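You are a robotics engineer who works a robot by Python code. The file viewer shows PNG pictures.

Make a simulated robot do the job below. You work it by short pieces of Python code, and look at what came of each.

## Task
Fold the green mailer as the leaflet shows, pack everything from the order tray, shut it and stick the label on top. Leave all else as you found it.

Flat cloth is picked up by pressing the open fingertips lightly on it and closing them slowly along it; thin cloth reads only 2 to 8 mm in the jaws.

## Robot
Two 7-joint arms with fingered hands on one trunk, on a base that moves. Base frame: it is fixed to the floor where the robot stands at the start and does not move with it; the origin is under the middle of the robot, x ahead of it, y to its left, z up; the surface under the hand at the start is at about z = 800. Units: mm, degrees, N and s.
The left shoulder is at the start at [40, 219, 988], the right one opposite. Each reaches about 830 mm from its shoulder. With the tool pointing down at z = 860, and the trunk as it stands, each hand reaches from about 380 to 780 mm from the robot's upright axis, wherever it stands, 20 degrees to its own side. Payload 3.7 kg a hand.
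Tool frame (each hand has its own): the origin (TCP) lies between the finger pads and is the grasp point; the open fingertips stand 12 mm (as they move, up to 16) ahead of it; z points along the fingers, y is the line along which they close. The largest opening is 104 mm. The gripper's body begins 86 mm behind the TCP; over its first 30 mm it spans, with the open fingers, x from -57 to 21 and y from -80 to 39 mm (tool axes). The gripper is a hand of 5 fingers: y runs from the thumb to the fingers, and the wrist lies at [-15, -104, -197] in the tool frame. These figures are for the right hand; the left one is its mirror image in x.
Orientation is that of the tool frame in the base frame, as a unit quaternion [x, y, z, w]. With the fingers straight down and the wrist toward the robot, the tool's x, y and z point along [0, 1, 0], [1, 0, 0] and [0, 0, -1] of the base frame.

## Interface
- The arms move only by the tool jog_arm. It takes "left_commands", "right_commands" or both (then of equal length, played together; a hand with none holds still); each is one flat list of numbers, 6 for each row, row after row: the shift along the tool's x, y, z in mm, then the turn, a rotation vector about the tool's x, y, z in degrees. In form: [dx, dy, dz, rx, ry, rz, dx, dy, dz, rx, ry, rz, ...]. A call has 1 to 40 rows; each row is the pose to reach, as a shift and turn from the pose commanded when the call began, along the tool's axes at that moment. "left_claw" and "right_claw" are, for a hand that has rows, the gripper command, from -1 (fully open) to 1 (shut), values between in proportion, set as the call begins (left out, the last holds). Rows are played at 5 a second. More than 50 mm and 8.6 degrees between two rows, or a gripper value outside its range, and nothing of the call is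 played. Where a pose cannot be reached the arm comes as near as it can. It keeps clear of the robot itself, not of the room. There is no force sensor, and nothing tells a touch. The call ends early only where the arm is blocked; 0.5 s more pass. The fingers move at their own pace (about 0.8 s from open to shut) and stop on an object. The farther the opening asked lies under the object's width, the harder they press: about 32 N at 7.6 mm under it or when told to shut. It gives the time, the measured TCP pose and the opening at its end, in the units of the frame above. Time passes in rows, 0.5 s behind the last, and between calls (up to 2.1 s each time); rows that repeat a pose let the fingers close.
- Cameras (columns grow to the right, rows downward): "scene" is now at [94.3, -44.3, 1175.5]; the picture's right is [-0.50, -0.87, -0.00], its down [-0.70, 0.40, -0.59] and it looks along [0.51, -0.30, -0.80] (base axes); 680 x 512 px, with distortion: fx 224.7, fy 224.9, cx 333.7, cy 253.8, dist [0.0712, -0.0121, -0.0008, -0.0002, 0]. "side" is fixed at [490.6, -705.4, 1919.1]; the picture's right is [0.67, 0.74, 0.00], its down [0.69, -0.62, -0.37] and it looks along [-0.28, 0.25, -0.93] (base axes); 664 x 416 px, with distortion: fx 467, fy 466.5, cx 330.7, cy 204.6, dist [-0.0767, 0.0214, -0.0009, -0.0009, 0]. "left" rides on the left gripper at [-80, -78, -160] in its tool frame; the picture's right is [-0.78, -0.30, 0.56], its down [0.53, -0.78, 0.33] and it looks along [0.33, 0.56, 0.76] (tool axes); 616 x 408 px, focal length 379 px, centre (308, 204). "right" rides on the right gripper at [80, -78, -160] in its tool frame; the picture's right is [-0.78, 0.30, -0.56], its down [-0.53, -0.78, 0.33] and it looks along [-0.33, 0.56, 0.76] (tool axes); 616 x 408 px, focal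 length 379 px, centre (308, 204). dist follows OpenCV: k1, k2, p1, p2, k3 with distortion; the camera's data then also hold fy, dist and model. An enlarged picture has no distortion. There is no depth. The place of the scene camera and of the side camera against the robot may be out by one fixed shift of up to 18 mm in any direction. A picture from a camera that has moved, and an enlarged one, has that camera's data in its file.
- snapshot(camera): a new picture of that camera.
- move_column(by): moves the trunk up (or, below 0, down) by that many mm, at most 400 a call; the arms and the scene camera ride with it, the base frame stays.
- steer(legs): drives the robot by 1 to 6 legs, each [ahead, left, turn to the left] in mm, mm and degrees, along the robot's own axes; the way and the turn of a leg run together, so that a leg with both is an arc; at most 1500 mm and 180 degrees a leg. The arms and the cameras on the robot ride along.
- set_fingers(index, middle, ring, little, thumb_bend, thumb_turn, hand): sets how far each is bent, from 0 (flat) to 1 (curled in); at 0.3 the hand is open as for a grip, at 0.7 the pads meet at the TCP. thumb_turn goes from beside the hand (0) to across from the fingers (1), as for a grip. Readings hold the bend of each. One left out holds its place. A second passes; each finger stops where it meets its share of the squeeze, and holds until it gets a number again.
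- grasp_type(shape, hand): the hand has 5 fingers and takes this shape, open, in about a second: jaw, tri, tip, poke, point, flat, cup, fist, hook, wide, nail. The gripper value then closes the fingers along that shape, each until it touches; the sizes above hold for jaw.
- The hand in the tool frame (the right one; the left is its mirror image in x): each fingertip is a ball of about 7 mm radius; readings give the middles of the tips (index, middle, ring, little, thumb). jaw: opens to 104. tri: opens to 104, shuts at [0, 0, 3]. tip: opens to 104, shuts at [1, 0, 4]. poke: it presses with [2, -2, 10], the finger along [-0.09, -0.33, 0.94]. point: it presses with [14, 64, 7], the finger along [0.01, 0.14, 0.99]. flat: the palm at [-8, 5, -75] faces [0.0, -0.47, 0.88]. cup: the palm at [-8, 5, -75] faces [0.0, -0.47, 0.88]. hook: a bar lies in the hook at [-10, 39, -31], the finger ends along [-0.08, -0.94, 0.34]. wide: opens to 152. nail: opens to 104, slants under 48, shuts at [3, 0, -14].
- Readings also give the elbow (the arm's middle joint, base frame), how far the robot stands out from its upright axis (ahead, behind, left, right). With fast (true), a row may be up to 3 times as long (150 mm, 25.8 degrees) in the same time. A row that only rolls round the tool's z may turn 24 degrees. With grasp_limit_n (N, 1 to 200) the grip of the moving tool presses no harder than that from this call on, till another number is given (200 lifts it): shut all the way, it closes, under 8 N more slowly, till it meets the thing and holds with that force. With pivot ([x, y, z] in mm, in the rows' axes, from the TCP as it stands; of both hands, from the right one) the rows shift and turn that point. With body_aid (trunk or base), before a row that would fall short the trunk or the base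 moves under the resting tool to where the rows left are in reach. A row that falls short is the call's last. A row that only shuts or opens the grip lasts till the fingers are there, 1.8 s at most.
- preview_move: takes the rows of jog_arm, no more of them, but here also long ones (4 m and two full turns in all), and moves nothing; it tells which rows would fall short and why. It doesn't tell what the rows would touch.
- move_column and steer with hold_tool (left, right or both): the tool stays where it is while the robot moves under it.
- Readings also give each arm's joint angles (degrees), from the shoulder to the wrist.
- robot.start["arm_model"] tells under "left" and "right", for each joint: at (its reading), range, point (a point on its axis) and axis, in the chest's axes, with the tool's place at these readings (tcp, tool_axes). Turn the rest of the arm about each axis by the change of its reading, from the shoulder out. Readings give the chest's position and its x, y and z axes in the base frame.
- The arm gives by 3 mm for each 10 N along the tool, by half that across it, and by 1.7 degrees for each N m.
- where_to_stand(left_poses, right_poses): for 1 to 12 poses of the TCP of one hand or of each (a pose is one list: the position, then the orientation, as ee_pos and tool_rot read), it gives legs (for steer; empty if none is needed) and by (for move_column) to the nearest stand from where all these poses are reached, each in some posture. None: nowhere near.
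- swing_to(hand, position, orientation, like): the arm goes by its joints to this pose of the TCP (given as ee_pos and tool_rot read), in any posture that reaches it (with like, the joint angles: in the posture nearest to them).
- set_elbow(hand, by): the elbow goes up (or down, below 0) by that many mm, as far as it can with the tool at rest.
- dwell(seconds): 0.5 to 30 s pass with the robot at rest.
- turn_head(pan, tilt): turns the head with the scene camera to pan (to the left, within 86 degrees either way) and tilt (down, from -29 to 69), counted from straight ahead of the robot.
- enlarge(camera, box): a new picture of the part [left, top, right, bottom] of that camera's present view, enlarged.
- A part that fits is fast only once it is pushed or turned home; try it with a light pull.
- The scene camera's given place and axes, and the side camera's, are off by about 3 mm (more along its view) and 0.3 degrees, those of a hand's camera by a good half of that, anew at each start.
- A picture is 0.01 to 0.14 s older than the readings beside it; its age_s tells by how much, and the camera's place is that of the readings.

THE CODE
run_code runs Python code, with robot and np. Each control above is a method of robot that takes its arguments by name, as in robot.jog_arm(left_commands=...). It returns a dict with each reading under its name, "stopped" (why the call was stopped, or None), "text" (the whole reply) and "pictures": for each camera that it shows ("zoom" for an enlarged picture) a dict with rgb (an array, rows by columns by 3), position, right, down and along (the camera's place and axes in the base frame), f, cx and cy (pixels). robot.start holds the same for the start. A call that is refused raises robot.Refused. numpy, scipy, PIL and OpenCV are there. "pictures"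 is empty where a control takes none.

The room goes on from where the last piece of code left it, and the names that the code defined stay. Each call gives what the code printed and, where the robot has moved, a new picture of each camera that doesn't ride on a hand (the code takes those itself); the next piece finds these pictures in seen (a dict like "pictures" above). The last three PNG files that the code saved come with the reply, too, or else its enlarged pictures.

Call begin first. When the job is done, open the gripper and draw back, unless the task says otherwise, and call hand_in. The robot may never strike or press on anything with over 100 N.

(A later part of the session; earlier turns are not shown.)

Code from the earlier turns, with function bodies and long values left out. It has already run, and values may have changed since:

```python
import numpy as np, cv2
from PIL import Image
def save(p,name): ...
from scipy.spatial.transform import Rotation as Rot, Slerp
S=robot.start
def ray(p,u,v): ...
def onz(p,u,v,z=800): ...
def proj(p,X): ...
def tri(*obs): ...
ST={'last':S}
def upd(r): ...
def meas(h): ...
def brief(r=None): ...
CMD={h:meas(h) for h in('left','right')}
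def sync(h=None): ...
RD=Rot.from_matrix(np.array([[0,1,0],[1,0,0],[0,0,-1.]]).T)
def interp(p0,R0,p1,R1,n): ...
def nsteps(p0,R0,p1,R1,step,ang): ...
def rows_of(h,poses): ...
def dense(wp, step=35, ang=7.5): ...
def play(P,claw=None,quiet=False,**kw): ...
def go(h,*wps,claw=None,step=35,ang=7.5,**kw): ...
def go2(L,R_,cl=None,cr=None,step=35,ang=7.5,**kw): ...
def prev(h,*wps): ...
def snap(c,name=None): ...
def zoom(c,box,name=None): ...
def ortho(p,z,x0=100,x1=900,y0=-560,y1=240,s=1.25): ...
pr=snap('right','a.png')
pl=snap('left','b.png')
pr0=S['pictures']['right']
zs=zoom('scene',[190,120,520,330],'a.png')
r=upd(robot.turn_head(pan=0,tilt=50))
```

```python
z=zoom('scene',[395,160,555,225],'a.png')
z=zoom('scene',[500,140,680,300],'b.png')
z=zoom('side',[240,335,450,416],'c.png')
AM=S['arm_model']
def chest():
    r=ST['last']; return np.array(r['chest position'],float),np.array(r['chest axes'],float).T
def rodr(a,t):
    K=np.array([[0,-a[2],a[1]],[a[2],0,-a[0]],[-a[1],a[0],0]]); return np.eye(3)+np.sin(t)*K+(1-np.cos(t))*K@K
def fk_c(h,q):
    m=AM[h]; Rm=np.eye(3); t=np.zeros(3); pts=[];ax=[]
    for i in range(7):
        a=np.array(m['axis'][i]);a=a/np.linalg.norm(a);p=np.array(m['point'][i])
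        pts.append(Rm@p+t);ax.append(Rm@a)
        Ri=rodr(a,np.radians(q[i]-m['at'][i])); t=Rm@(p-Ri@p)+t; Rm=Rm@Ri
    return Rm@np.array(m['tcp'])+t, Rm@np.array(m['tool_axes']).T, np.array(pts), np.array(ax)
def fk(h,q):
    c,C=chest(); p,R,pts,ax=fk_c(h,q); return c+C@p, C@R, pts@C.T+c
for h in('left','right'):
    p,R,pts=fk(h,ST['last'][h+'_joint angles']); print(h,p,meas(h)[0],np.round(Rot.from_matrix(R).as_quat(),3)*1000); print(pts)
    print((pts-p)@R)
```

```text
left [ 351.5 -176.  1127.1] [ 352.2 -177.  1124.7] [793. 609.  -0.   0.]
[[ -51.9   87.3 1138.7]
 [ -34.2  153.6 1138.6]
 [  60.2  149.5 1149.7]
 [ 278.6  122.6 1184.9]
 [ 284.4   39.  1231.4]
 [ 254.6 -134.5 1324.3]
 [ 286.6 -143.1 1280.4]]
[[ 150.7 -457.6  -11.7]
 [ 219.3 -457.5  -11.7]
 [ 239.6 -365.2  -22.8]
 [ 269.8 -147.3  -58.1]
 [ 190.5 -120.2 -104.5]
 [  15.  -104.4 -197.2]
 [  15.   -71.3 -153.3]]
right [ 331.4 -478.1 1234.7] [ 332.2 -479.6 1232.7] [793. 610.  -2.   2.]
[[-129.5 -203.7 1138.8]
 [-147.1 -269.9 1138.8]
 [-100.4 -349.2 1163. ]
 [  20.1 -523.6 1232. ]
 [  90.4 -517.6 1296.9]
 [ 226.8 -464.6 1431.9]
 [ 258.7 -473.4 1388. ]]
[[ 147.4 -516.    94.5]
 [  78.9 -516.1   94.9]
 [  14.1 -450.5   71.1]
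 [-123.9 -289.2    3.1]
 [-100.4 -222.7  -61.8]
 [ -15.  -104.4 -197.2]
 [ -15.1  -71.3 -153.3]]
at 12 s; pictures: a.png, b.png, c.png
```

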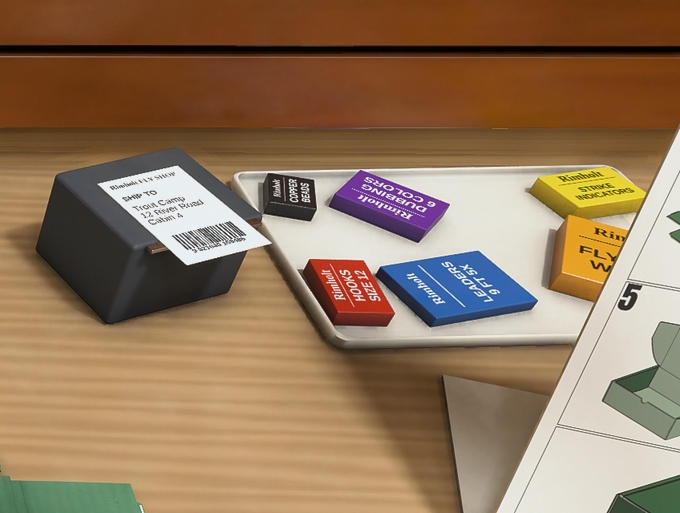

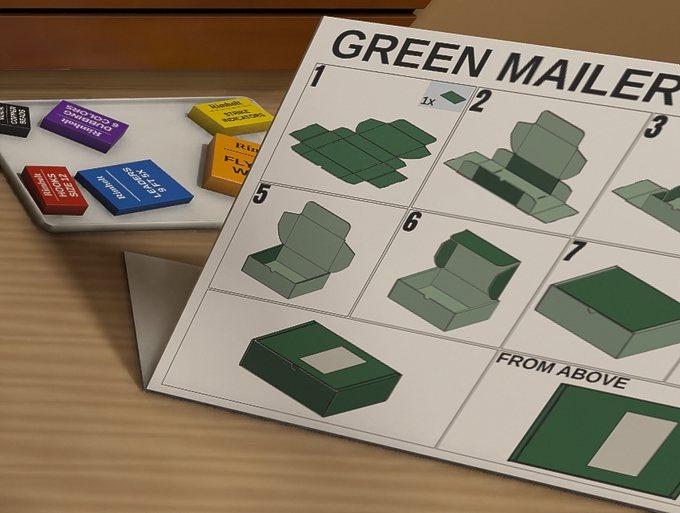

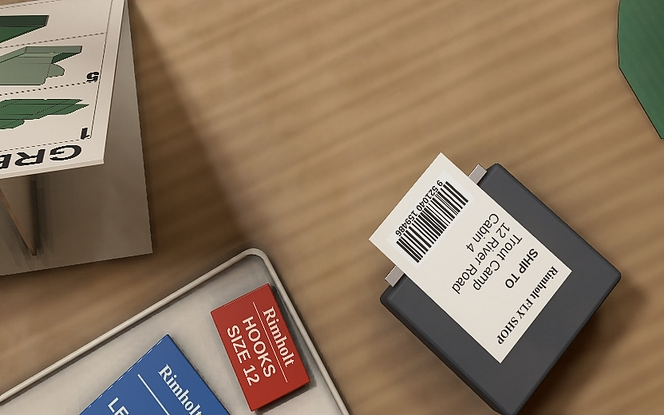

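```python
TH=np.radians(-14.9)
RW=Rot.from_rotvec([0,0,TH]); OW=np.array([355.,-175.,800.])
def W(x,y=None,z=None):
    v=np.array(x if y is None else [x,y,z],float); return OW+RW.apply(v)
def Wi(p): return RW.inv().apply(np.array(p,float)-OW)
def RZ(a): return Rot.from_rotvec([0,0,np.radians(a)])
def RY(a): return Rot.from_rotvec([0,np.radians(a),0])
def RX(a): return Rot.from_rotvec([np.radians(a),0,0])
def fingers(h,**k): return upd(robot.set_fingers(hand=h,**k))
def shape(h,s): return upd(robot.grasp_type(shape=s,hand=h))
TIPS={}
for b in [0,0.1,0.2,0.3,0.4,0.5,0.6,0.7,0.8,0.9,1.0]:
    r=fingers('right',index=b,middle=b,ring=b,little=b,thumb_bend=0.0,thumb_turn=0)
    TIPS[b]=np.array(r['right_fingertips']); print(b,r['right_bend'],r['right_fingertips'])
r=fingers('right',index=0,middle=0,ring=0,little=0)
THB={}
for tt in [0,0.5,1.0]:
  for b in [0,0.3,0.5,0.7,1.0]:
    r=fingers('right',thumb_bend=b,thumb_turn=tt)
    THB[(tt,b)]=np.array(r['right_fingertips'][4]); print(tt,b,r['right_bend'][4:],r['right_fingertips'][4])
r=shape('right','jaw')
```

```text
0 [0.0, 0.0, 0.0, 0.0, 0.15, 0.29] [[11.5, 97.1, -24.0], [-11.3, 106.4, -19.3], [-33.2, 98.2, -22.9], [-54.2, 76.9, -37.1], [92.4, -60.0, -48.5]]
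0.1 [0.11, 0.1, 0.1, 0.09, 0.03, 0.0] [[10.3, 82.6, -10.7], [-9.6, 93.0, -6.7], [-30.9, 86.6, -13.6], [-49.2, 71.3, -30.6], [106.7, -45.5, -89.6]]
0.2 [0.19, 0.2, 0.2, 0.19, 0.03, 0.0] [[7.3, 73.0, -3.8], [-10.3, 75.4, 0.0], [-29.1, 73.2, -5.0], [-46.6, 63.9, -24.3], [106.7, -45.5, -89.6]]
0.3 [0.31, 0.3, 0.3, 0.3, 0.03, 0.0] [[6.2, 59.0, 3.3], [-10.3, 58.6, 4.2], [-26.5, 59.6, 0.0], [-43.7, 56.3, -18.5], [106.7, -45.5, -89.6]]
0.4 [0.39, 0.4, 0.4, 0.39, 0.03, 0.0] [[5.8, 47.4, 4.1], [-10.7, 45.9, 4.3], [-27.6, 46.8, 0.5], [-43.5, 48.5, -14.8], [106.7, -45.5, -89.6]]
0.5 [0.49, 0.5, 0.5, 0.41, 0.03, 0.0] [[6.5, 34.4, 5.1], [-10.6, 33.7, 4.1], [-28.4, 34.3, 0.1], [-45.3, 45.7, -14.4], [106.7, -45.5, -89.6]]
0.6 [0.6, 0.59, 0.6, 0.54, 0.03, 0.0] [[6.1, 20.1, 4.3], [-10.8, 21.3, 4.4], [-28.1, 20.4, 0.0], [-44.5, 28.7, -10.8], [106.7, -45.5, -89.6]]
0.7 [0.7, 0.7, 0.7, 0.69, 0.03, 0.0] [[6.3, 7.5, 4.8], [-10.4, 7.0, 3.8], [-28.0, 6.7, 0.8], [-41.0, 10.7, -11.5], [106.7, -45.5, -89.6]]
0.8 [0.77, 0.8, 0.8, 0.77, 0.03, 0.0] [[4.8, -9.0, -8.5], [-9.6, -10.1, -15.8], [-24.9, -11.2, -19.2], [-40.4, -5.0, -22.1], [106.7, -45.5, -89.6]]
0.9 [0.87, 0.9, 0.9, 0.87, 0.03, 0.0] [[4.7, -17.5, -32.3], [-8.6, -13.9, -39.4], [-22.6, -15.7, -43.2], [-33.3, -15.3, -42.1], [106.7, -45.5, -89.6]]
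1.0 [0.97, 1.0, 1.0, 0.96, 0.03, 0.0] [[5.2, -10.4, -53.0], [-9.3, -6.9, -56.4], [-23.7, -8.7, -63.6], [-32.6, -14.1, -59.8], [106.7, -45.5, -89.6]]
0 0 [0.03, 0.0] [106.7, -45.5, -89.6]
0 0.3 [0.29, 0.01] [108.4, -28.1, -80.0]
0 0.5 [0.38, 0.11] [101.6, -7.6, -72.3]
0 0.7 [0.34, 0.12] [93.3, 14.6, -63.6]
0 1.0 [1.0, 0.21] [44.8, 43.0, -51.9]
0.5 0 [0.03, 0.43] [74.4, -70.8, -34.1]
0.5 0.3 [0.3, 0.49] [72.2, -55.8, -21.6]
0.5 0.5 [0.32, 0.55] [69.5, -48.2, -17.9]
0.5 0.7 [0.33, 0.48] [63.2, -18.3, -10.6]
0.5 1.0 [1.0, 0.25] [35.2, 37.0, -38.4]
1.0 0 [0.03, 0.49] [67.1, -73.6, -28.1]
1.0 0.3 [0.32, 1.0] [-0.6, -58.5, 0.2]
1.0 0.5 [0.32, 1.0] [-1.7, -47.2, 3.7]
1.0 0.7 [0.22, 1.0] [-0.7, -14.8, 5.5]
1.0 1.0 [0.77, 0.84] [4.2, 17.0, -4.9]
at 45 s; pictures: scene, side
```

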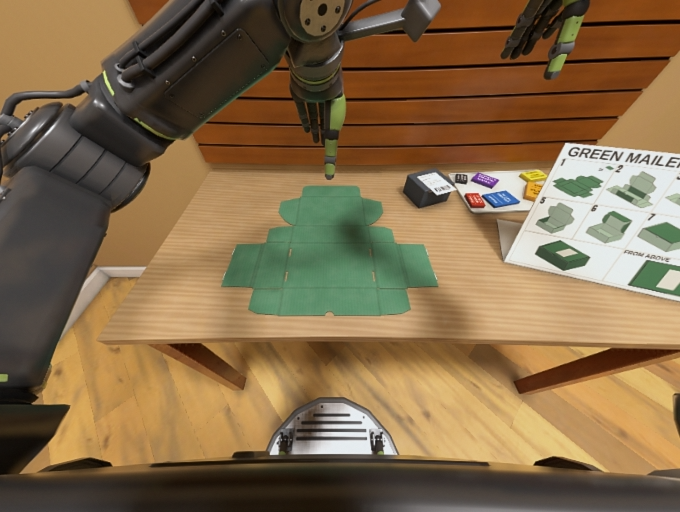

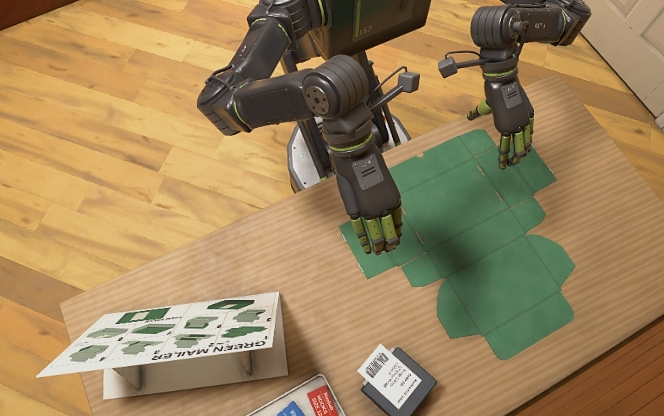

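```python
def OR(yaw=0,pitch=0,roll=0):
    # yaw: heading of tool y in W; pitch: tool z leans toward tool +y; roll: about horizontal heading axis (+ = tool z leans to the left of the heading)
    return RW*RZ(yaw)*RX(roll)*RD*RX(-pitch)
from scipy.optimize import least_squares
def ik(h,p,R,q0=None,wreg=0.02):
    c,C=chest(); pc=C.T@(np.array(p)-c); Rc=C.T@R.as_matrix()
    rg=np.array(AM[h]['range']); q0=np.array(ST['last'][h+'_joint angles'] if q0 is None else q0,float)
    q0=np.clip(q0,rg[:,0]+2.1,rg[:,1]-2.1)
    def f(q):
        a,B,_,_=fk_c(h,q); return np.r_[a-pc,200*Rot.from_matrix(B@Rc.T).as_rotvec(),wreg*(q-q0)]
    s=least_squares(f,q0,bounds=(rg[:,0]+2,rg[:,1]-2),max_nfev=60)
    e=f(s.x); return s.x,np.linalg.norm(e[:3]),np.degrees(np.linalg.norm(e[3:6])/200)
go('left',(W(0,300,300),OR(0,20)))
print(prev('right',(W(-50,-50,300),OR(90,0))))
r=go('right',(W(-50,-50,300),OR(90,0))); brief()
r=upd(robot.turn_head(pan=0,tilt=35))
```

```text
>> ["left joints allow a turn about the tool's z of: [200.0, -130.0]"]
left at [ 431.6  116.5 1100.9] err [-0.5  1.6  0.9] rot err 0.2 w 103.9 elb [149.3, 411.7, 1140.6]
right hand would fall short: row 1 (row 1: joint 7 at its end (1 is at the shoulder); short by 168.0 mm and 50.0 degrees; another posture of the arm reaches the last pose; with body_aid the robot looks for a place from which the rows are in reach)
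right fingertips at the last pose, as now bent (base frame): [[303.0, -154.0, 1097.0], [319.0, -158.0, 1096.0], [335.0, -162.0, 1100.0], [349.0, -169.0, 1118.0], [278.0, -269.0, 1098.0]]
>> ['right hand out of reach, approached as far as the arm can: row 6 (row 6: joint 7 at its end (1 is at the shoulder); short by 17.0 mm and 5.0 degrees)', "right joints allow a turn about the tool's z of: [150.0, 0.0]"]
right at [ 314.  -358.4 1173.6] err [  20.2 -147.9   73.6] rot err 50.2 w 97.6 elb [29.2, -532.3, 1186.6]
t 50.3 stopped None
left [431.4, 118.3, 1100.2] [0.781, 0.601, 0.104, 0.138] w 103.9 elb [149.3, 411.7, 1140.6] q [83.9, 72.8, -59.1, 122.4, 59.4, -73.8, 49.2]
right [314.0, -358.4, 1173.6] [0.538, 0.843, -0.001, -0.001] w 97.6 elb [29.2, -532.3, 1186.6] q [98.3, 43.6, -56.8, 89.3, -89.0, 92.3, -172.2]
base [-131.1, -45.5, -14.9] chest [-128.2, -47.4, 1139.9]
at 52 s; pictures: scene, side
```

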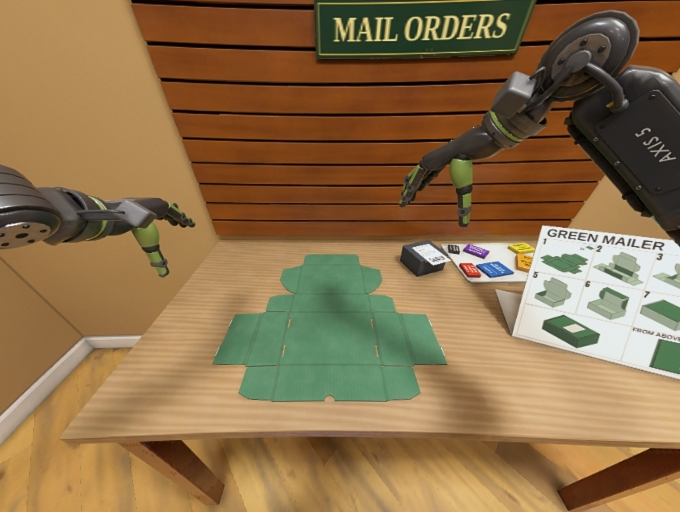

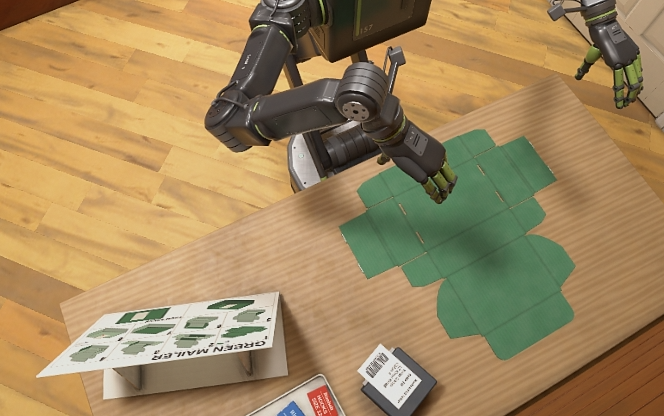

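```python
def play(P,claw=None,quiet=False,**kw):
    hs=list(P); N=len(P[hs[0]]); claw=claw or {}
    ST['ok']=True
    for i in range(0,N,40):
        a={h+'_commands':rows_of(h,P[h][i:i+40]) for h in hs}
        for h in claw:
            if claw[h] is not None: a[h+'_claw']=float(claw[h])
        r=upd(robot.jog_arm(**a,**kw))
        for h in hs: CMD[h]=P[h][min(i+40,N)-1]
        extra=[l for l in r['text'].split('\n') if not any(l.startswith(k) for k in ('t:','left_','right_','trunk travel','robot x','stands out','chest','head pan','left joints allow','right joints allow'))]
        if extra: print('>>',extra)
        if r['stopped'] or 'out of reach' in r['text'] or 'short by' in r['text']:
            print('STOPPED',r['stopped']); ST['ok']=False
            for h in hs: sync(h)
            break
    if not quiet:
        for h in hs:
            p,R=meas(h); pc,Rc=P[h][-1]
            print(h,'W',Wi(p),'err',RW.inv().apply(p-pc),'rot err %.1f'%np.degrees((Rc.inv()*R).magnitude()),'w',r[h+'_width'],'elb',Wi(r[h+'_elbow']),'q',np.round(r[h+'_joint angles']).astype(int))
    if not ST['ok']: raise RuntimeError('move fell short')
    return r
def swing(h,p,R,like=None):
    a=dict(hand=h,position=[float(x) for x in p],orientation=[float(x) for x in R.as_quat()])
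    if like is not None: a['like']=[float(x) for x in like]
    r=upd(robot.swing_to(**a)); sync(h); print(h,'W',Wi(meas(h)[0]),r['stopped'],r[h+'_joint angles'],'elb',Wi(r[h+'_elbow'])); return r
sync()
tp,tR=W(-30,-130,380),OR(60,10)
print(ik('right',tp,tR,[98,43,-56,89,91,-92,8]))
print(ik('left',W(-30,130,380),OR(-60,10)))
print(AM['right']['axis'],AM['left']['axis'])
```

```text
(array([ 91.4,  43.8, -48.9,  97.1, 100.3, -84.5,  -2.6]), np.float64(0.001394094805700599), np.float64(0.0008404405288860157))
(array([ 90.9,  43. , -47.7,  97.1,  99.3, -85.5,  -2.1]), np.float64(0.007329601935753664), np.float64(0.003874761263786832))
[[0.0, -1.0, 0.0017], [-0.351, -0.0016, -0.9364], [0.2685, -0.9582, -0.099], [-0.7738, -0.2758, 0.5702], [0.3243, 0.6007, 0.7307], [-0.5185, 0.759, -0.3938], [0.6031, -0.002, -0.7977]] [[0.0, -1.0, 0.0017], [-0.1211, 0.0017, 0.9926], [-0.9688, -0.2181, -0.1178], [0.2057, -0.442, -0.8731], [-0.0857, 0.8806, -0.466], [-0.7425, -0.3683, -0.5595], [-0.6025, 0.0019, 0.7981]]
at 52 s; pictures: none, as the robot has not moved
```

```python
r=swing('right',tp,tR,like=[91,44,-49,97,100,-84,-3])
r=go('right',(W(-100,-30,300),OR(90,0)))
r=shape('right','nail'); print(r['right_fingertips'])
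```

```text
right W [ -30.1 -130.6  380. ] None [97.5, 46.5, -58.0, 97.1, 104.6, -79.3, -3.5] elb [-233.9 -438.8  378.8]
right W [-99.8 -28.8 301.1] err [0.2 1.2 1.1] rot err 0.3 w 97.6 elb [-185.5 -370.7  359.3] q [ 92  32 -62 102 109 -83 -16]
[[0.1, 55.0, 3.3], [-9.1, -2.4, -46.3], [-26.5, -8.0, -50.4], [-36.3, -9.2, -57.4], [-0.9, -59.7, 1.2]]
at 63 s; pictures: scene, side
```

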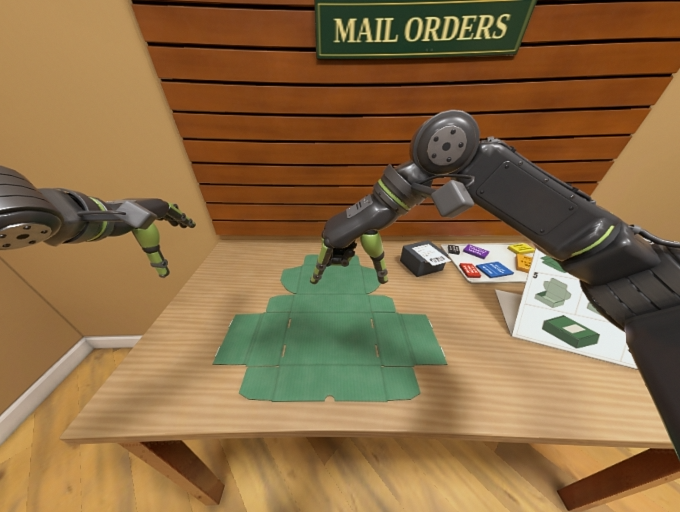

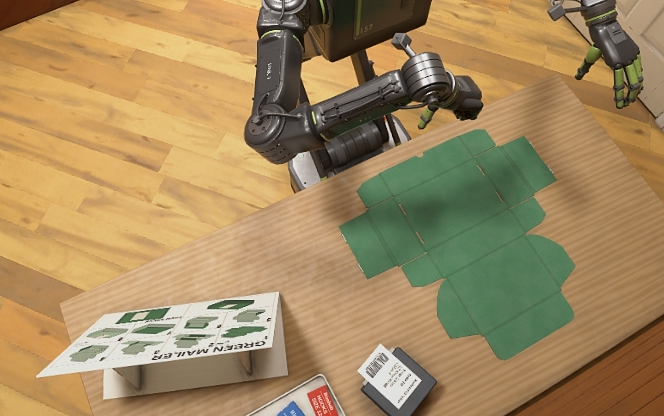

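```python
r=go('right',(W(-100,-10,480),OR(90,0,8)))
r=upd(robot.turn_head(pan=0,tilt=10))
SHIFT=np.array([8.,4,9])
def fix(p):
    q=dict(p); q['position']=np.array(p['position'],float)-SHIFT; return q
def plane_view(p,O,ex,ey,xr,yr,s,grid=20):
    xs=np.arange(xr[0],xr[1],1/s); ys=np.arange(yr[0],yr[1],1/s)
    X,Y=np.meshgrid(xs,ys)
    P=np.array(O)+X.reshape(-1,1)*np.array(ex)+Y.reshape(-1,1)*np.array(ey)
    uv=proj(p,P).reshape(X.shape+(2,)).astype(np.float32)
    im=cv2.remap(np.asarray(p['rgb']).astype(np.uint8),uv[...,0],uv[...,1],cv2.INTER_CUBIC).copy()
    if grid:
        ov=im.copy()
        for g in np.arange(np.ceil(xr[0]/grid)*grid,xr[1],grid):
            c=int(round((g-xr[0])*s)); cv2.line(ov,(c,0),(c,im.shape[0]),(255,255,255),1)
        for g in np.arange(np.ceil(yr[0]/grid)*grid,yr[1],grid):
            c=int(round((g-yr[0])*s)); cv2.line(ov,(0,c),(im.shape[1],c),(255,255,255),1)
        im=cv2.addWeighted(ov,0.3,im,0.7,0)
        for g in np.arange(np.ceil(xr[0]/grid)*grid,xr[1],grid):
            cv2.putText(im,'%d'%g,(int((g-xr[0])*s)+1,10),0,0.33,(255,255,0),1)
        for g in np.arange(np.ceil(yr[0]/grid)*grid,yr[1],grid):
            cv2.putText(im,'%d'%g,(0,int((g-yr[0])*s)-1),0,0.33,(255,255,0),1)
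    return im
def zoom_on(c,pts,m=10,name=None,base=None):
    p=base or snap(c); p=fix(p) if c in('scene','side') else p
    uv=proj(p,pts); H,Wd=np.asarray(p['rgb']).shape[:2]
    box=[max(0,uv[:,0].min()-m),max(0,uv[:,1].min()-m),min(Wd,uv[:,0].max()+m),min(H,uv[:,1].max()+m)]
    z=zoom(c,box,name); return fix(z) if c in('scene','side') else z
def handview(h='right',xr=(-110,120),yr=(-150,30),s=2.2,x=3):
    p,R=meas(h); M=R.as_matrix()
    cs=[p+M@np.array([x,a,b]) for a in xr for b in yr]
    z=zoom_on('scene',cs,2)
    im=plane_view(z,p+M[:,0]*x,M[:,1],M[:,2],xr,yr,s)
    for t in np.array(ST['last'][h+'_fingertips'])[[0,4]]:
        cv2.circle(im,(int((t[1]-xr[0])*s),int((t[2]-yr[0])*s)),int(7*s),(255,0,0),1)
    return im
def claw(h,c,n=3,**kw): return play({h:[CMD[h]]*n},{h:c},quiet=True,**kw)
ims=[]
for c in [-1,0,0.3,0.6,0.8,1]:
    r=claw('right',c); print(c,r['right_width'],r['right_fingertips'][0],r['right_fingertips'][4]); ims.append(handview())
Image.fromarray(np.vstack([np.hstack(ims[:3]),np.hstack(ims[3:])])).save('a.png')
```

```text
right W [-102.6  -10.1  481.3] err [-2.6 -0.1  1.3] rot err 0.2 w 97.2 elb [-179.7 -291.5  472.2] q [ 113   16  -57   67  122 -102  -15]
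-1 97.2 [-0.6, 57.6, 3.4] [-0.2, -59.0, 1.8]
0 51.7 [0.5, 32.0, -10.1] [-0.5, -32.8, -11.2]
0.3 35.4 [1.9, 26.0, -14.3] [1.3, -25.5, -15.1]
0.6 20.4 [3.0, 17.1, -12.4] [3.4, -18.0, -15.3]
0.8 9.1 [3.9, 12.2, -13.4] [2.8, -12.8, -15.3]
1 0.0 [4.7, 4.0, -13.8] [2.9, -6.4, -15.3]
at 77 s; pictures: scene, side, a.png
```

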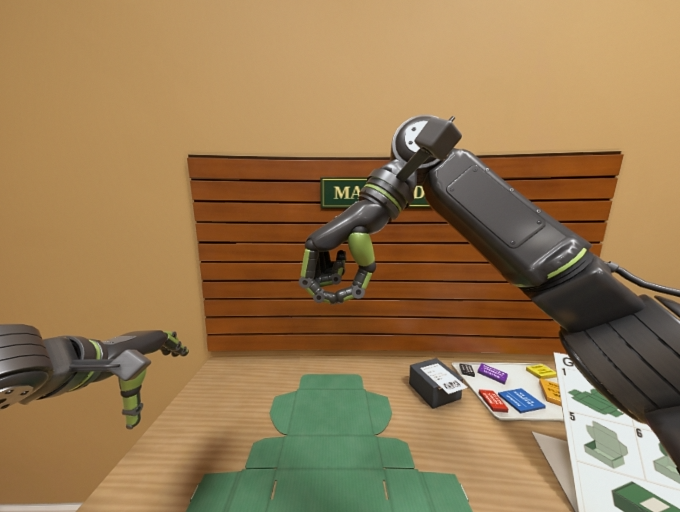

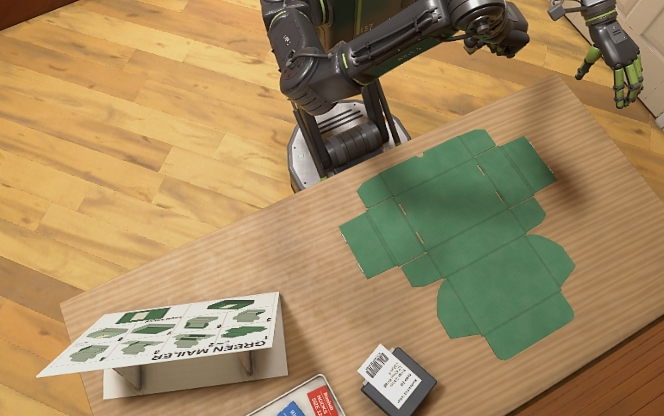

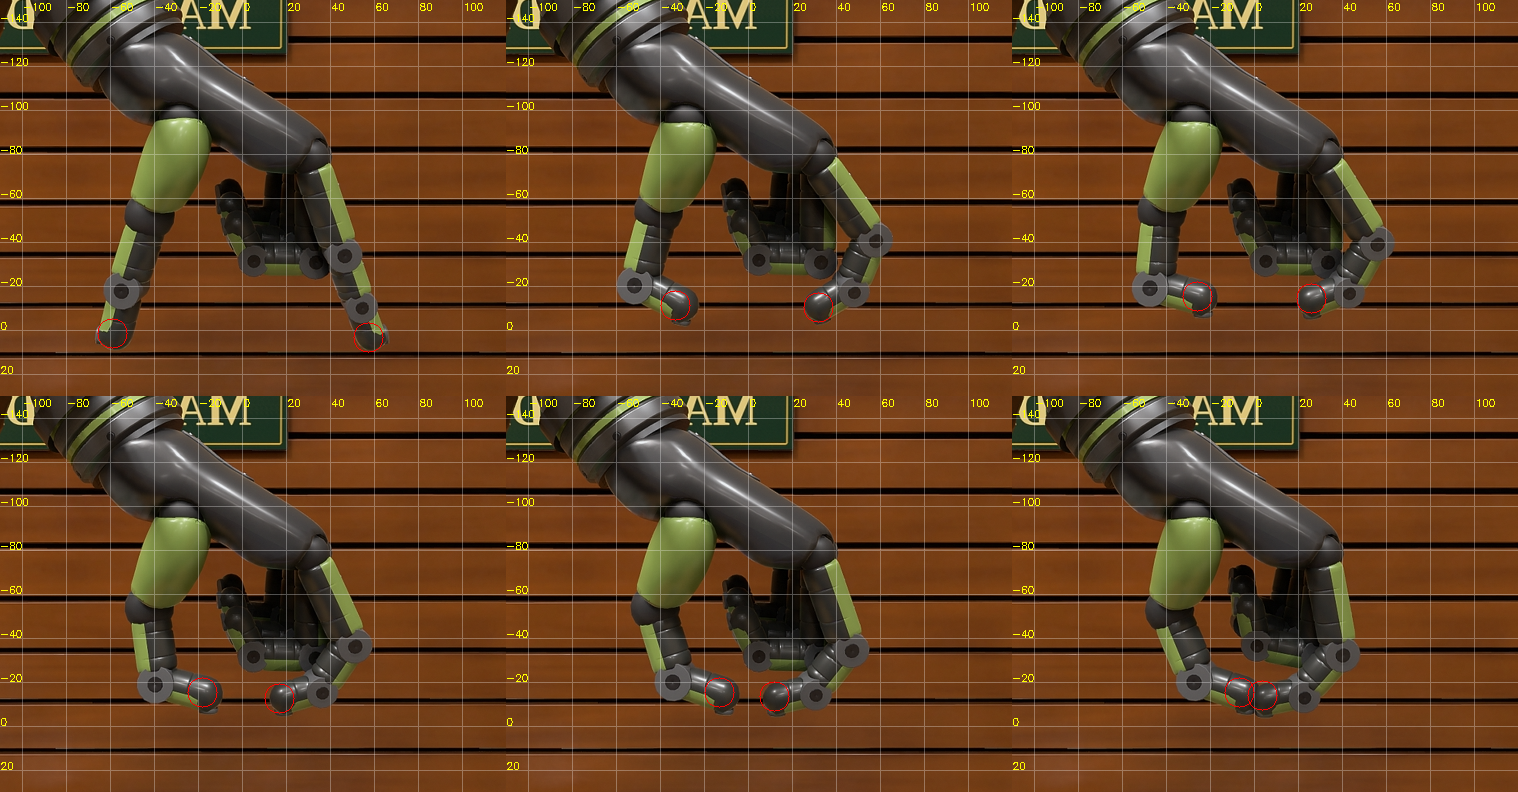

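```python
r=claw('right',0.4); print(r['right_fingertips'])
Image.fromarray(handview(xr=(-60,60),yr=(-45,15),s=8)).save('b.png')
ims=[]
for s_,c in [('jaw',-1),('jaw',0.9),('point',None),('flat',None),('poke',None),('hook',None),('wide',None),('tip',0.9),('fist',None)]:
    r=shape('right',s_)
    if c is not None: r=claw('right',c,5)
    print(s_,r['right_width'],r['right_fingertips']); ims.append(handview(s=2))
Image.fromarray(np.vstack([np.hstack(ims[:3]),np.hstack(ims[3:6]),np.hstack(ims[6:])])).save('a.png')
```

```text
[[1.7, 22.4, -13.1], [-9.6, -2.9, -47.0], [-24.8, -7.4, -56.8], [-36.1, -7.8, -61.9], [2.0, -24.1, -15.5]]
jaw 99.0 [[6.2, 58.5, 3.1], [-10.7, 59.5, 3.7], [-27.1, 59.0, 1.0], [-43.1, 56.9, -19.0], [0.0, -59.8, 1.7]]
jaw 4.6 [[6.2, 9.5, 3.5], [-11.0, 10.2, 4.4], [-26.4, 10.4, 0.6], [-43.4, 12.5, -12.2], [-0.1, -11.2, 3.3]]
point 0.0 [[13.9, 63.6, -0.8], [-9.6, -6.3, -55.9], [-25.7, -10.3, -59.5], [-36.5, -10.6, -62.7], [17.6, 33.7, -26.7]]
flat 96.0 [[12.2, 94.3, -21.0], [-10.9, 98.0, -10.9], [-32.6, 94.0, -19.9], [-55.5, 65.6, -26.4], [41.8, 56.7, -46.9]]
poke 0.0 [[1.3, 6.0, 5.3], [-8.9, -3.6, -41.8], [-24.7, -6.6, -51.9], [-37.9, -8.3, -55.1], [11.5, 0.7, -38.8]]
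hook 39.8 [[7.6, 34.0, -16.2], [-10.4, 37.4, -9.9], [-28.5, 34.8, -14.5], [-47.8, 24.9, -28.6], [47.4, 50.3, -41.7]]
wide 127.9 [[5.7, 81.2, -13.5], [-10.9, 80.3, -11.5], [-27.5, 79.2, -13.8], [-45.6, 75.5, -35.1], [5.6, -79.6, -11.1]]
tip 5.8 [[1.3, 9.0, 3.5], [-8.8, -3.9, -47.1], [-24.6, -6.8, -55.4], [-35.6, -9.3, -62.3], [-0.5, -10.2, 3.0]]
fist 0.0 [[6.1, -6.5, -54.0], [-8.8, -8.4, -51.9], [-25.8, -10.2, -60.3], [-37.8, -10.8, -60.2], [20.8, 21.4, -19.7]]
at 95 s; pictures: scene, side, b.png, a.png
```

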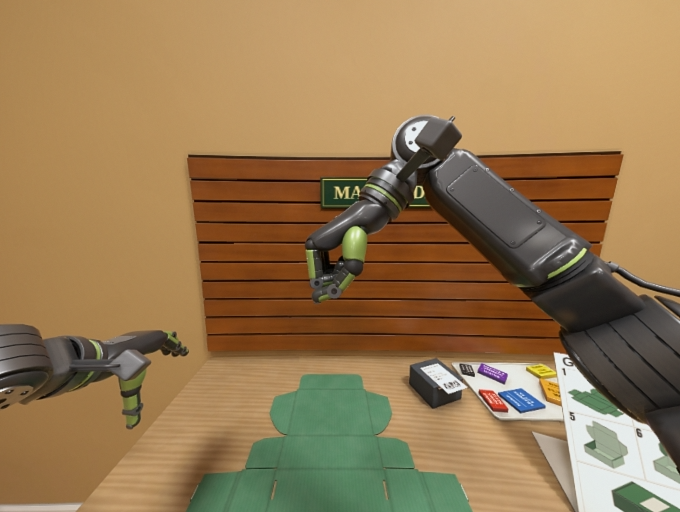

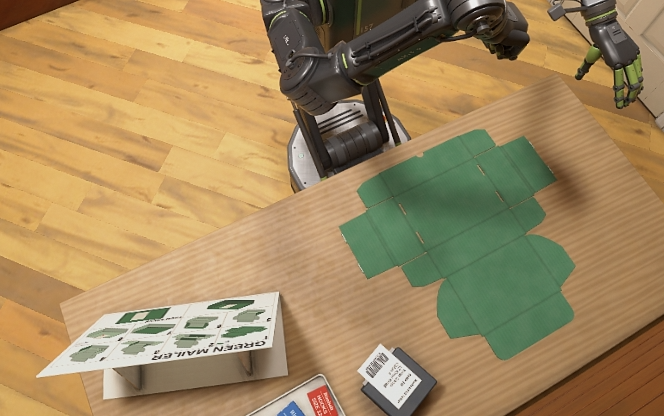

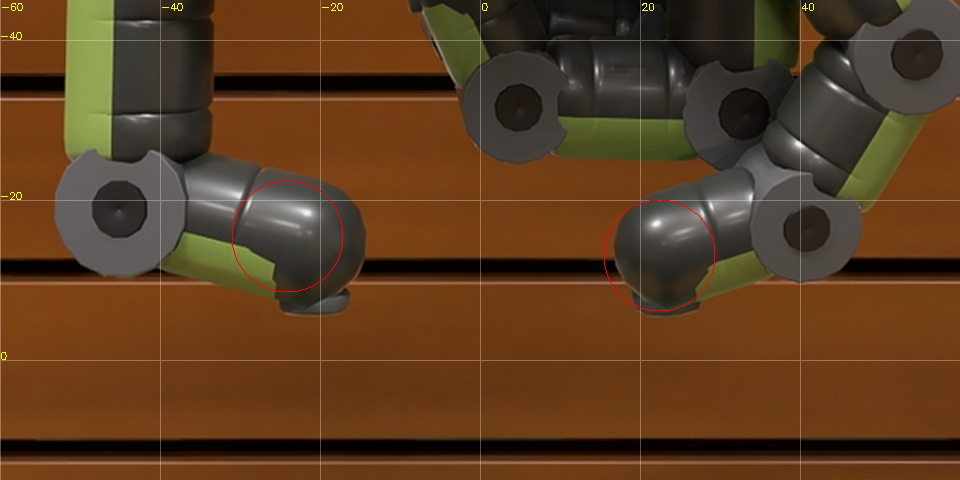

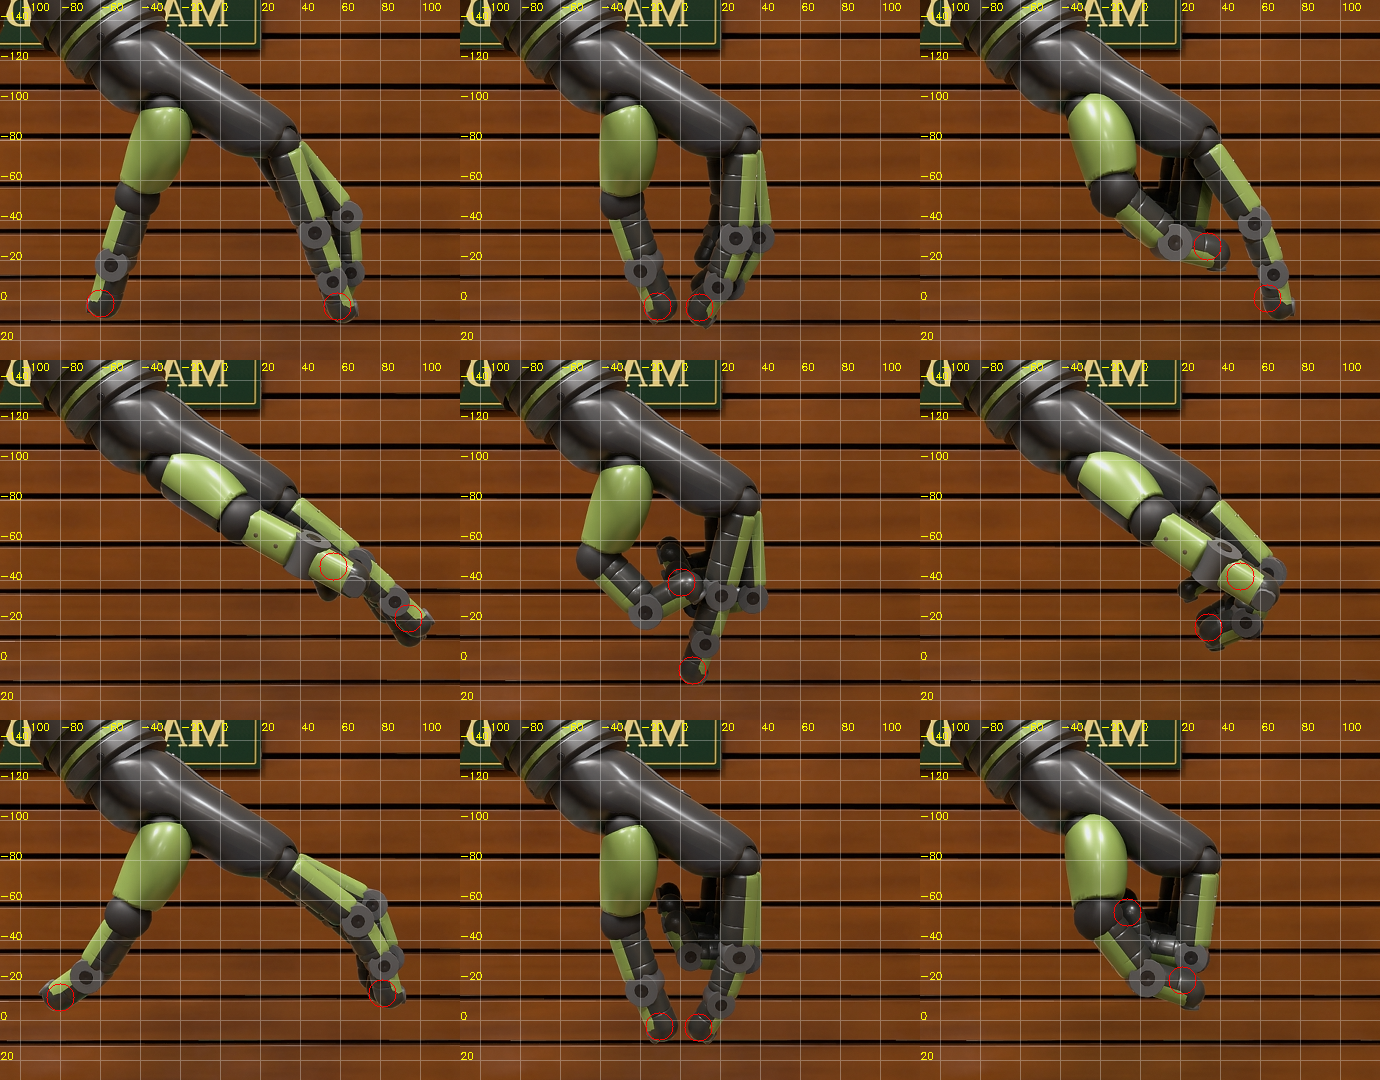

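```python
r=shape('right','jaw')
r=go('right',(W(-50,-280,330),OR(40,10)))
r=upd(robot.turn_head(pan=0,tilt=45))
EX,EY,EZ=RW.apply([1,0,0]),RW.apply([0,1,0]),np.array([0,0,1.])
def topview(p,z,xr=(-240,420),yr=(-330,330),s=1.5,grid=20):
    # picture: up = +x(W), right = -y(W); labels are W coordinates
    xs=np.arange(xr[1],xr[0],-1/s); ys=np.arange(yr[1],yr[0],-1/s)
    Y,X=np.meshgrid(ys,xs)
    P=OW+X.reshape(-1,1)*EX+Y.reshape(-1,1)*EY+z*EZ
    uv=proj(p,P).reshape(X.shape+(2,)).astype(np.float32)
    im=cv2.remap(np.asarray(p['rgb']).astype(np.uint8),uv[...,0],uv[...,1],cv2.INTER_CUBIC).copy()
    if grid:
        ov=im.copy(); gy=np.arange(np.ceil(yr[0]/grid)*grid,yr[1]+1,grid); gx=np.arange(np.ceil(xr[0]/grid)*grid,xr[1]+1,grid)
        for g in gy: c=int(round((yr[1]-g)*s)); cv2.line(ov,(c,0),(c,im.shape[0]),(255,255,255),1)
        for g in gx: c=int(round((xr[1]-g)*s)); cv2.line(ov,(0,c),(im.shape[1],c),(255,255,255),1)
        im=cv2.addWeighted(ov,0.2,im,0.8,0)
        for g in gy: cv2.putText(im,'%d'%g,(int((yr[1]-g)*s)+1,10),0,0.3,(255,255,0),1)
        for g in gx: cv2.putText(im,'%d'%g,(0,int((xr[1]-g)*s)-1),0,0.3,(255,255,0),1)
    return im
def put(im,name): Image.fromarray(im).save(name)
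z0=zoom_on('scene',[W(x,y,0) for x in(-240,420) for y in(-300,300)],2)
put(topview(z0,3),'a.png')
z1=zoom_on('scene',[W(x,y,0) for x in(-180,180) for y in(-20,300)],2)
put(topview(z1,3,(-180,180),(-20,300),3),'b.png')
z2=zoom_on('scene',[W(x,y,0) for x in(-180,180) for y in(-300,20)],2)
put(topview(z2,3,(-180,180),(-300,20),3),'c.png')
```

```text
right W [ -51.1 -278.7  329.8] err [-1.1  1.3 -0.2] rot err 0.3 w 98.0 elb [-348.2 -517.   348.4] q [ 86  72 -52 109 102 -75  -1]
at 100 s; pictures: scene, side, a.png, b.png, c.png
```

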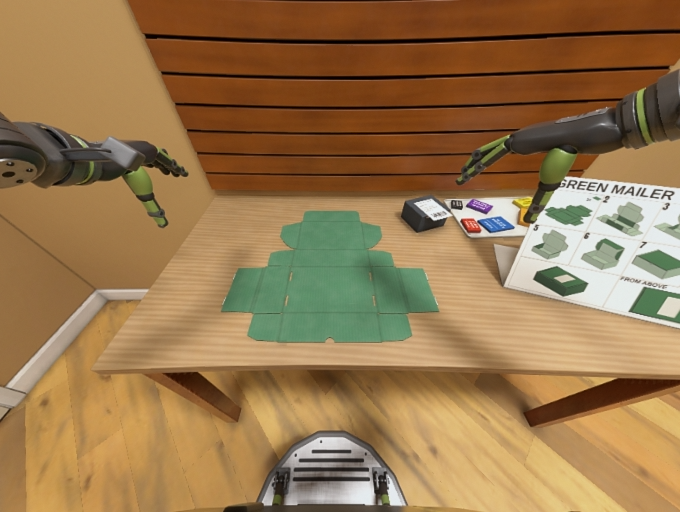

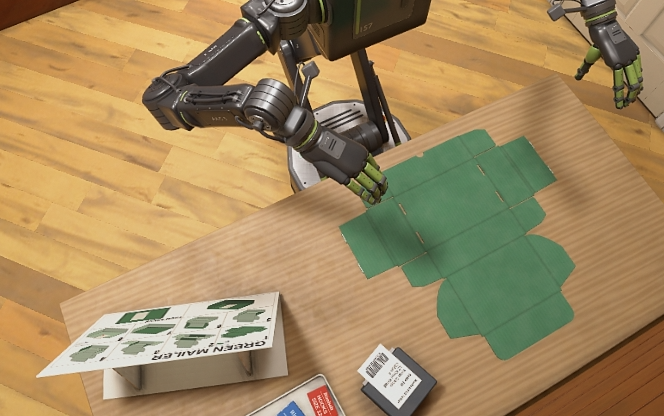

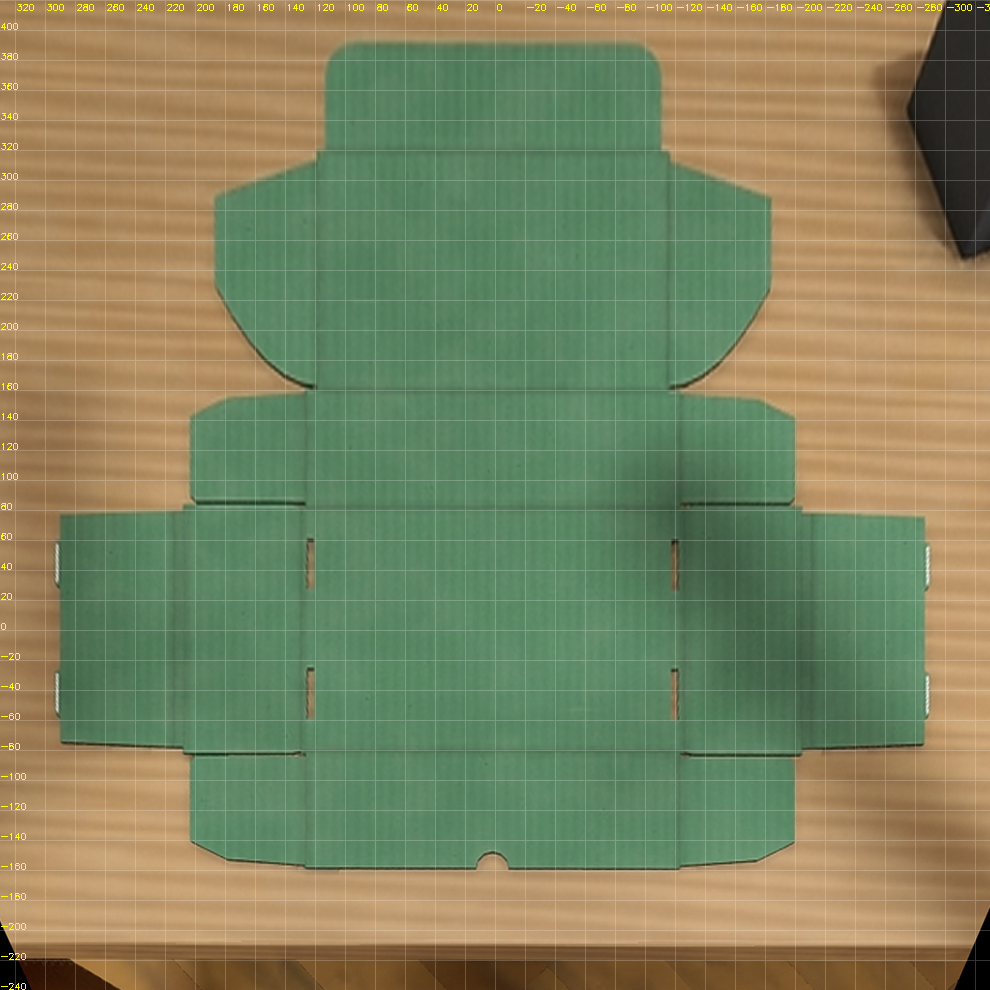

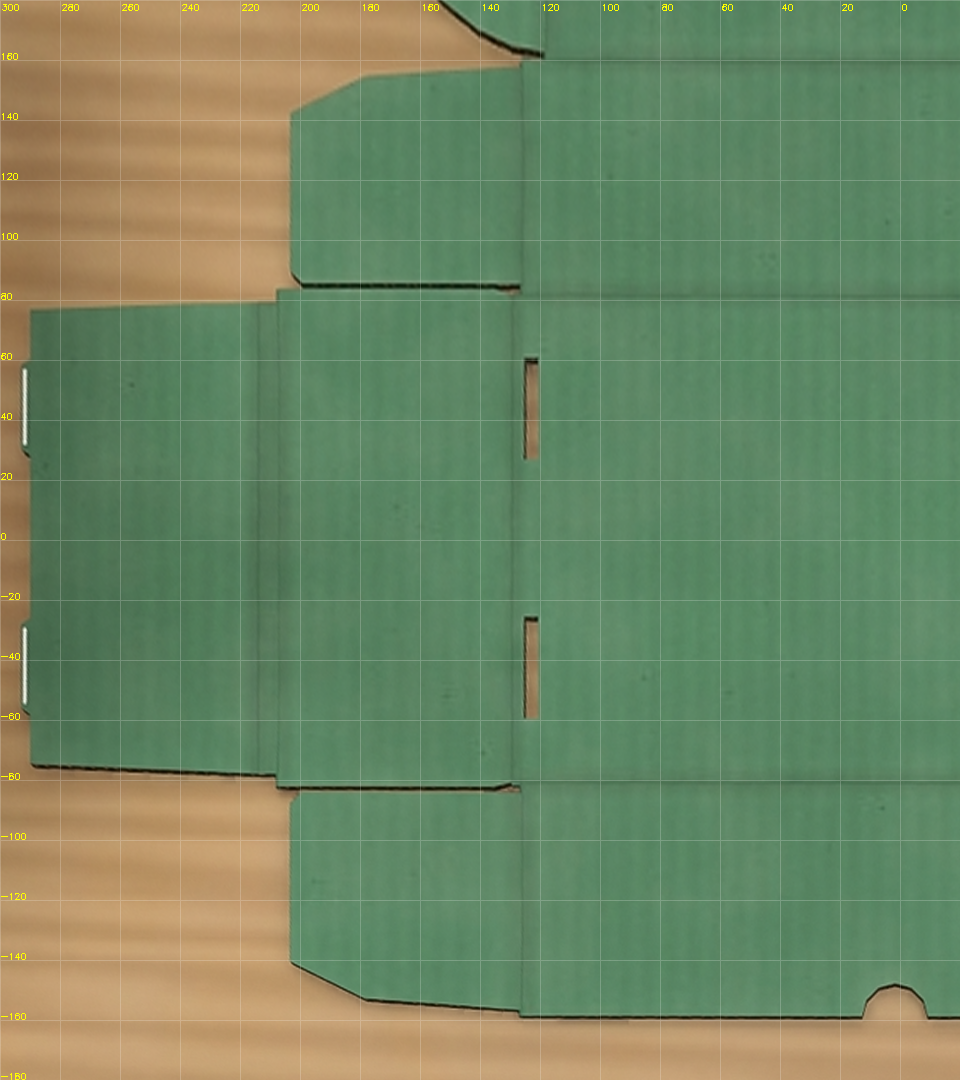

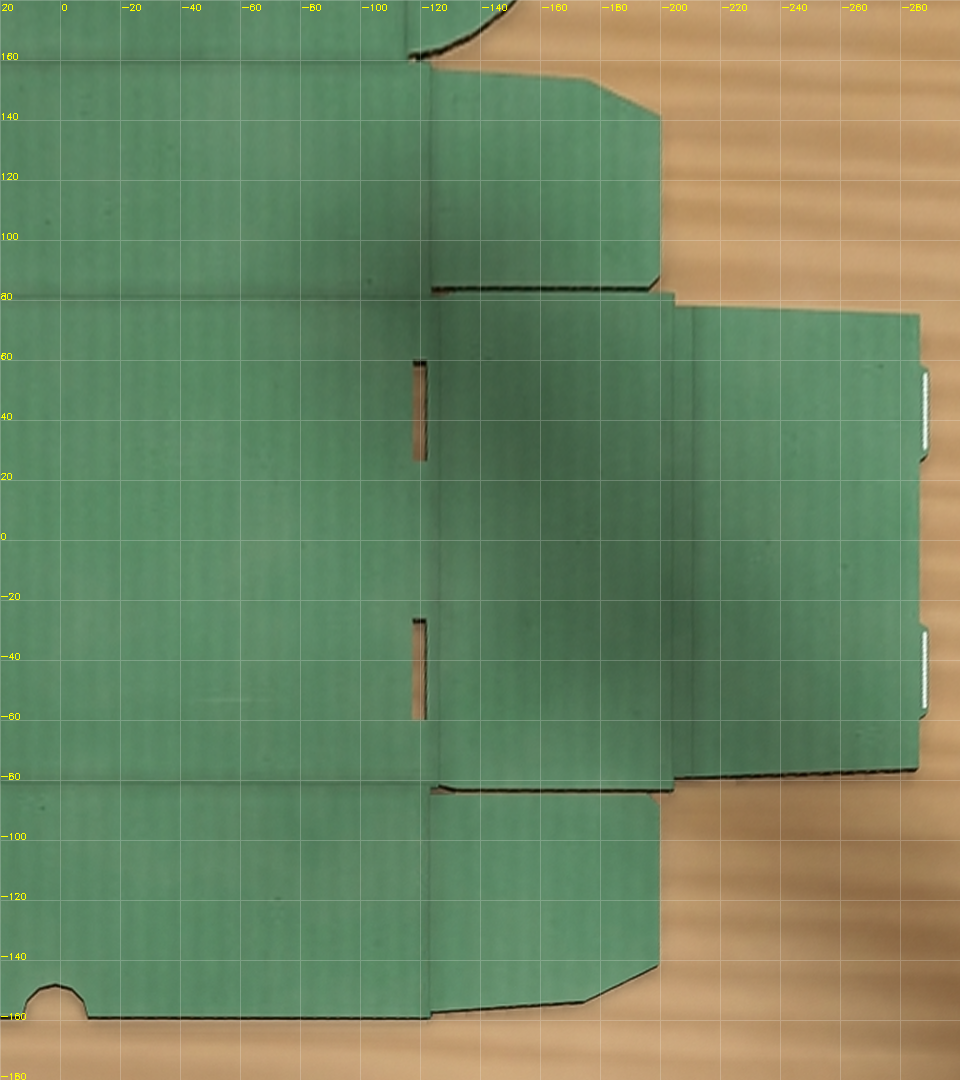

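```python
def tipsW(h):
    p,R=meas(h); return np.array([Wi(p+R.apply(t)) for t in ST['last'][h+'_fingertips']])
print(ik('left',W(35,60,14),OR(-90,0)))
r=go('left',(W(35,120,200),OR(-60,0)),(W(35,60,60),OR(-90,0)),claw=-1)
r=go('left',(W(35,60,24),None),step=15)
for z in [20,18,16,15,14,13,12,11,10]:
    r=go('left',(W(35,60,z),None),quiet=True); print(z,Wi(meas('left')[0]),tipsW('left')[:,2],r['left_fingertips'][0],r['left_fingertips'][4])
```

```text
(array([ 59.7,  22. , -59.5,  66.7,  88. , -72.7, -57.8]), np.float64(0.020908762819233335), np.float64(0.008359148349209224))
left W [34.6 56.7 60.5] err [-0.4 -3.3  0.5] rot err 0.4 w 103.9 elb [-187.4  336.9  242.7] q [ 68  26 -67  71  96 -71 -53]
left W [36.5 57.1 24.1] err [ 1.5 -2.9  0.1] rot err 0.4 w 103.9 elb [-192.9  336.   227.9] q [ 65  25 -69  68  96 -67 -57]
20 [36.8 59.5 19.2] [16.5 15.4 19.3 38.5 16.7] [-6.2, 57.4, 3.0] [0.4, -59.0, 2.1]
18 [36.  57.9 18.9] [16.2 15.1 19.  38.2 16.4] [-6.2, 57.4, 3.0] [0.4, -59.0, 2.1]
16 [36.2 57.7 15.9] [13.2 12.1 16.  35.2 13.4] [-6.2, 57.4, 3.0] [0.4, -59.0, 2.1]
15 [36.5 59.  14.3] [11.6 10.5 14.4 33.6 11.8] [-6.2, 57.4, 3.0] [0.4, -59.0, 2.1]
14 [35.2 58.5 15.2] [12.5 11.4 15.3 34.5 12.7] [-6.2, 57.4, 3.0] [0.4, -59.0, 2.1]
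13 [35.3 58.6 14.9] [12.2 11.1 15.  34.2 12.4] [-6.2, 57.4, 3.0] [0.4, -59.0, 2.1]
12 [35.4 58.6 14.8] [12.2 11.1 15.1 34.3 12.3] [-6.2, 57.4, 3.0] [0.4, -59.0, 2.1]
11 [35.2 57.3 13.6] [11.1 10.5 14.  33.2 10.9] [-6.2, 57.4, 3.0] [0.4, -59.0, 2.1]
10 [36.1 57.4 14.6] [12.6 11.8 15.5 34.7 11.5] [-6.2, 57.4, 3.0] [0.4, -59.0, 2.1]
at 109 s; pictures: scene, side
```

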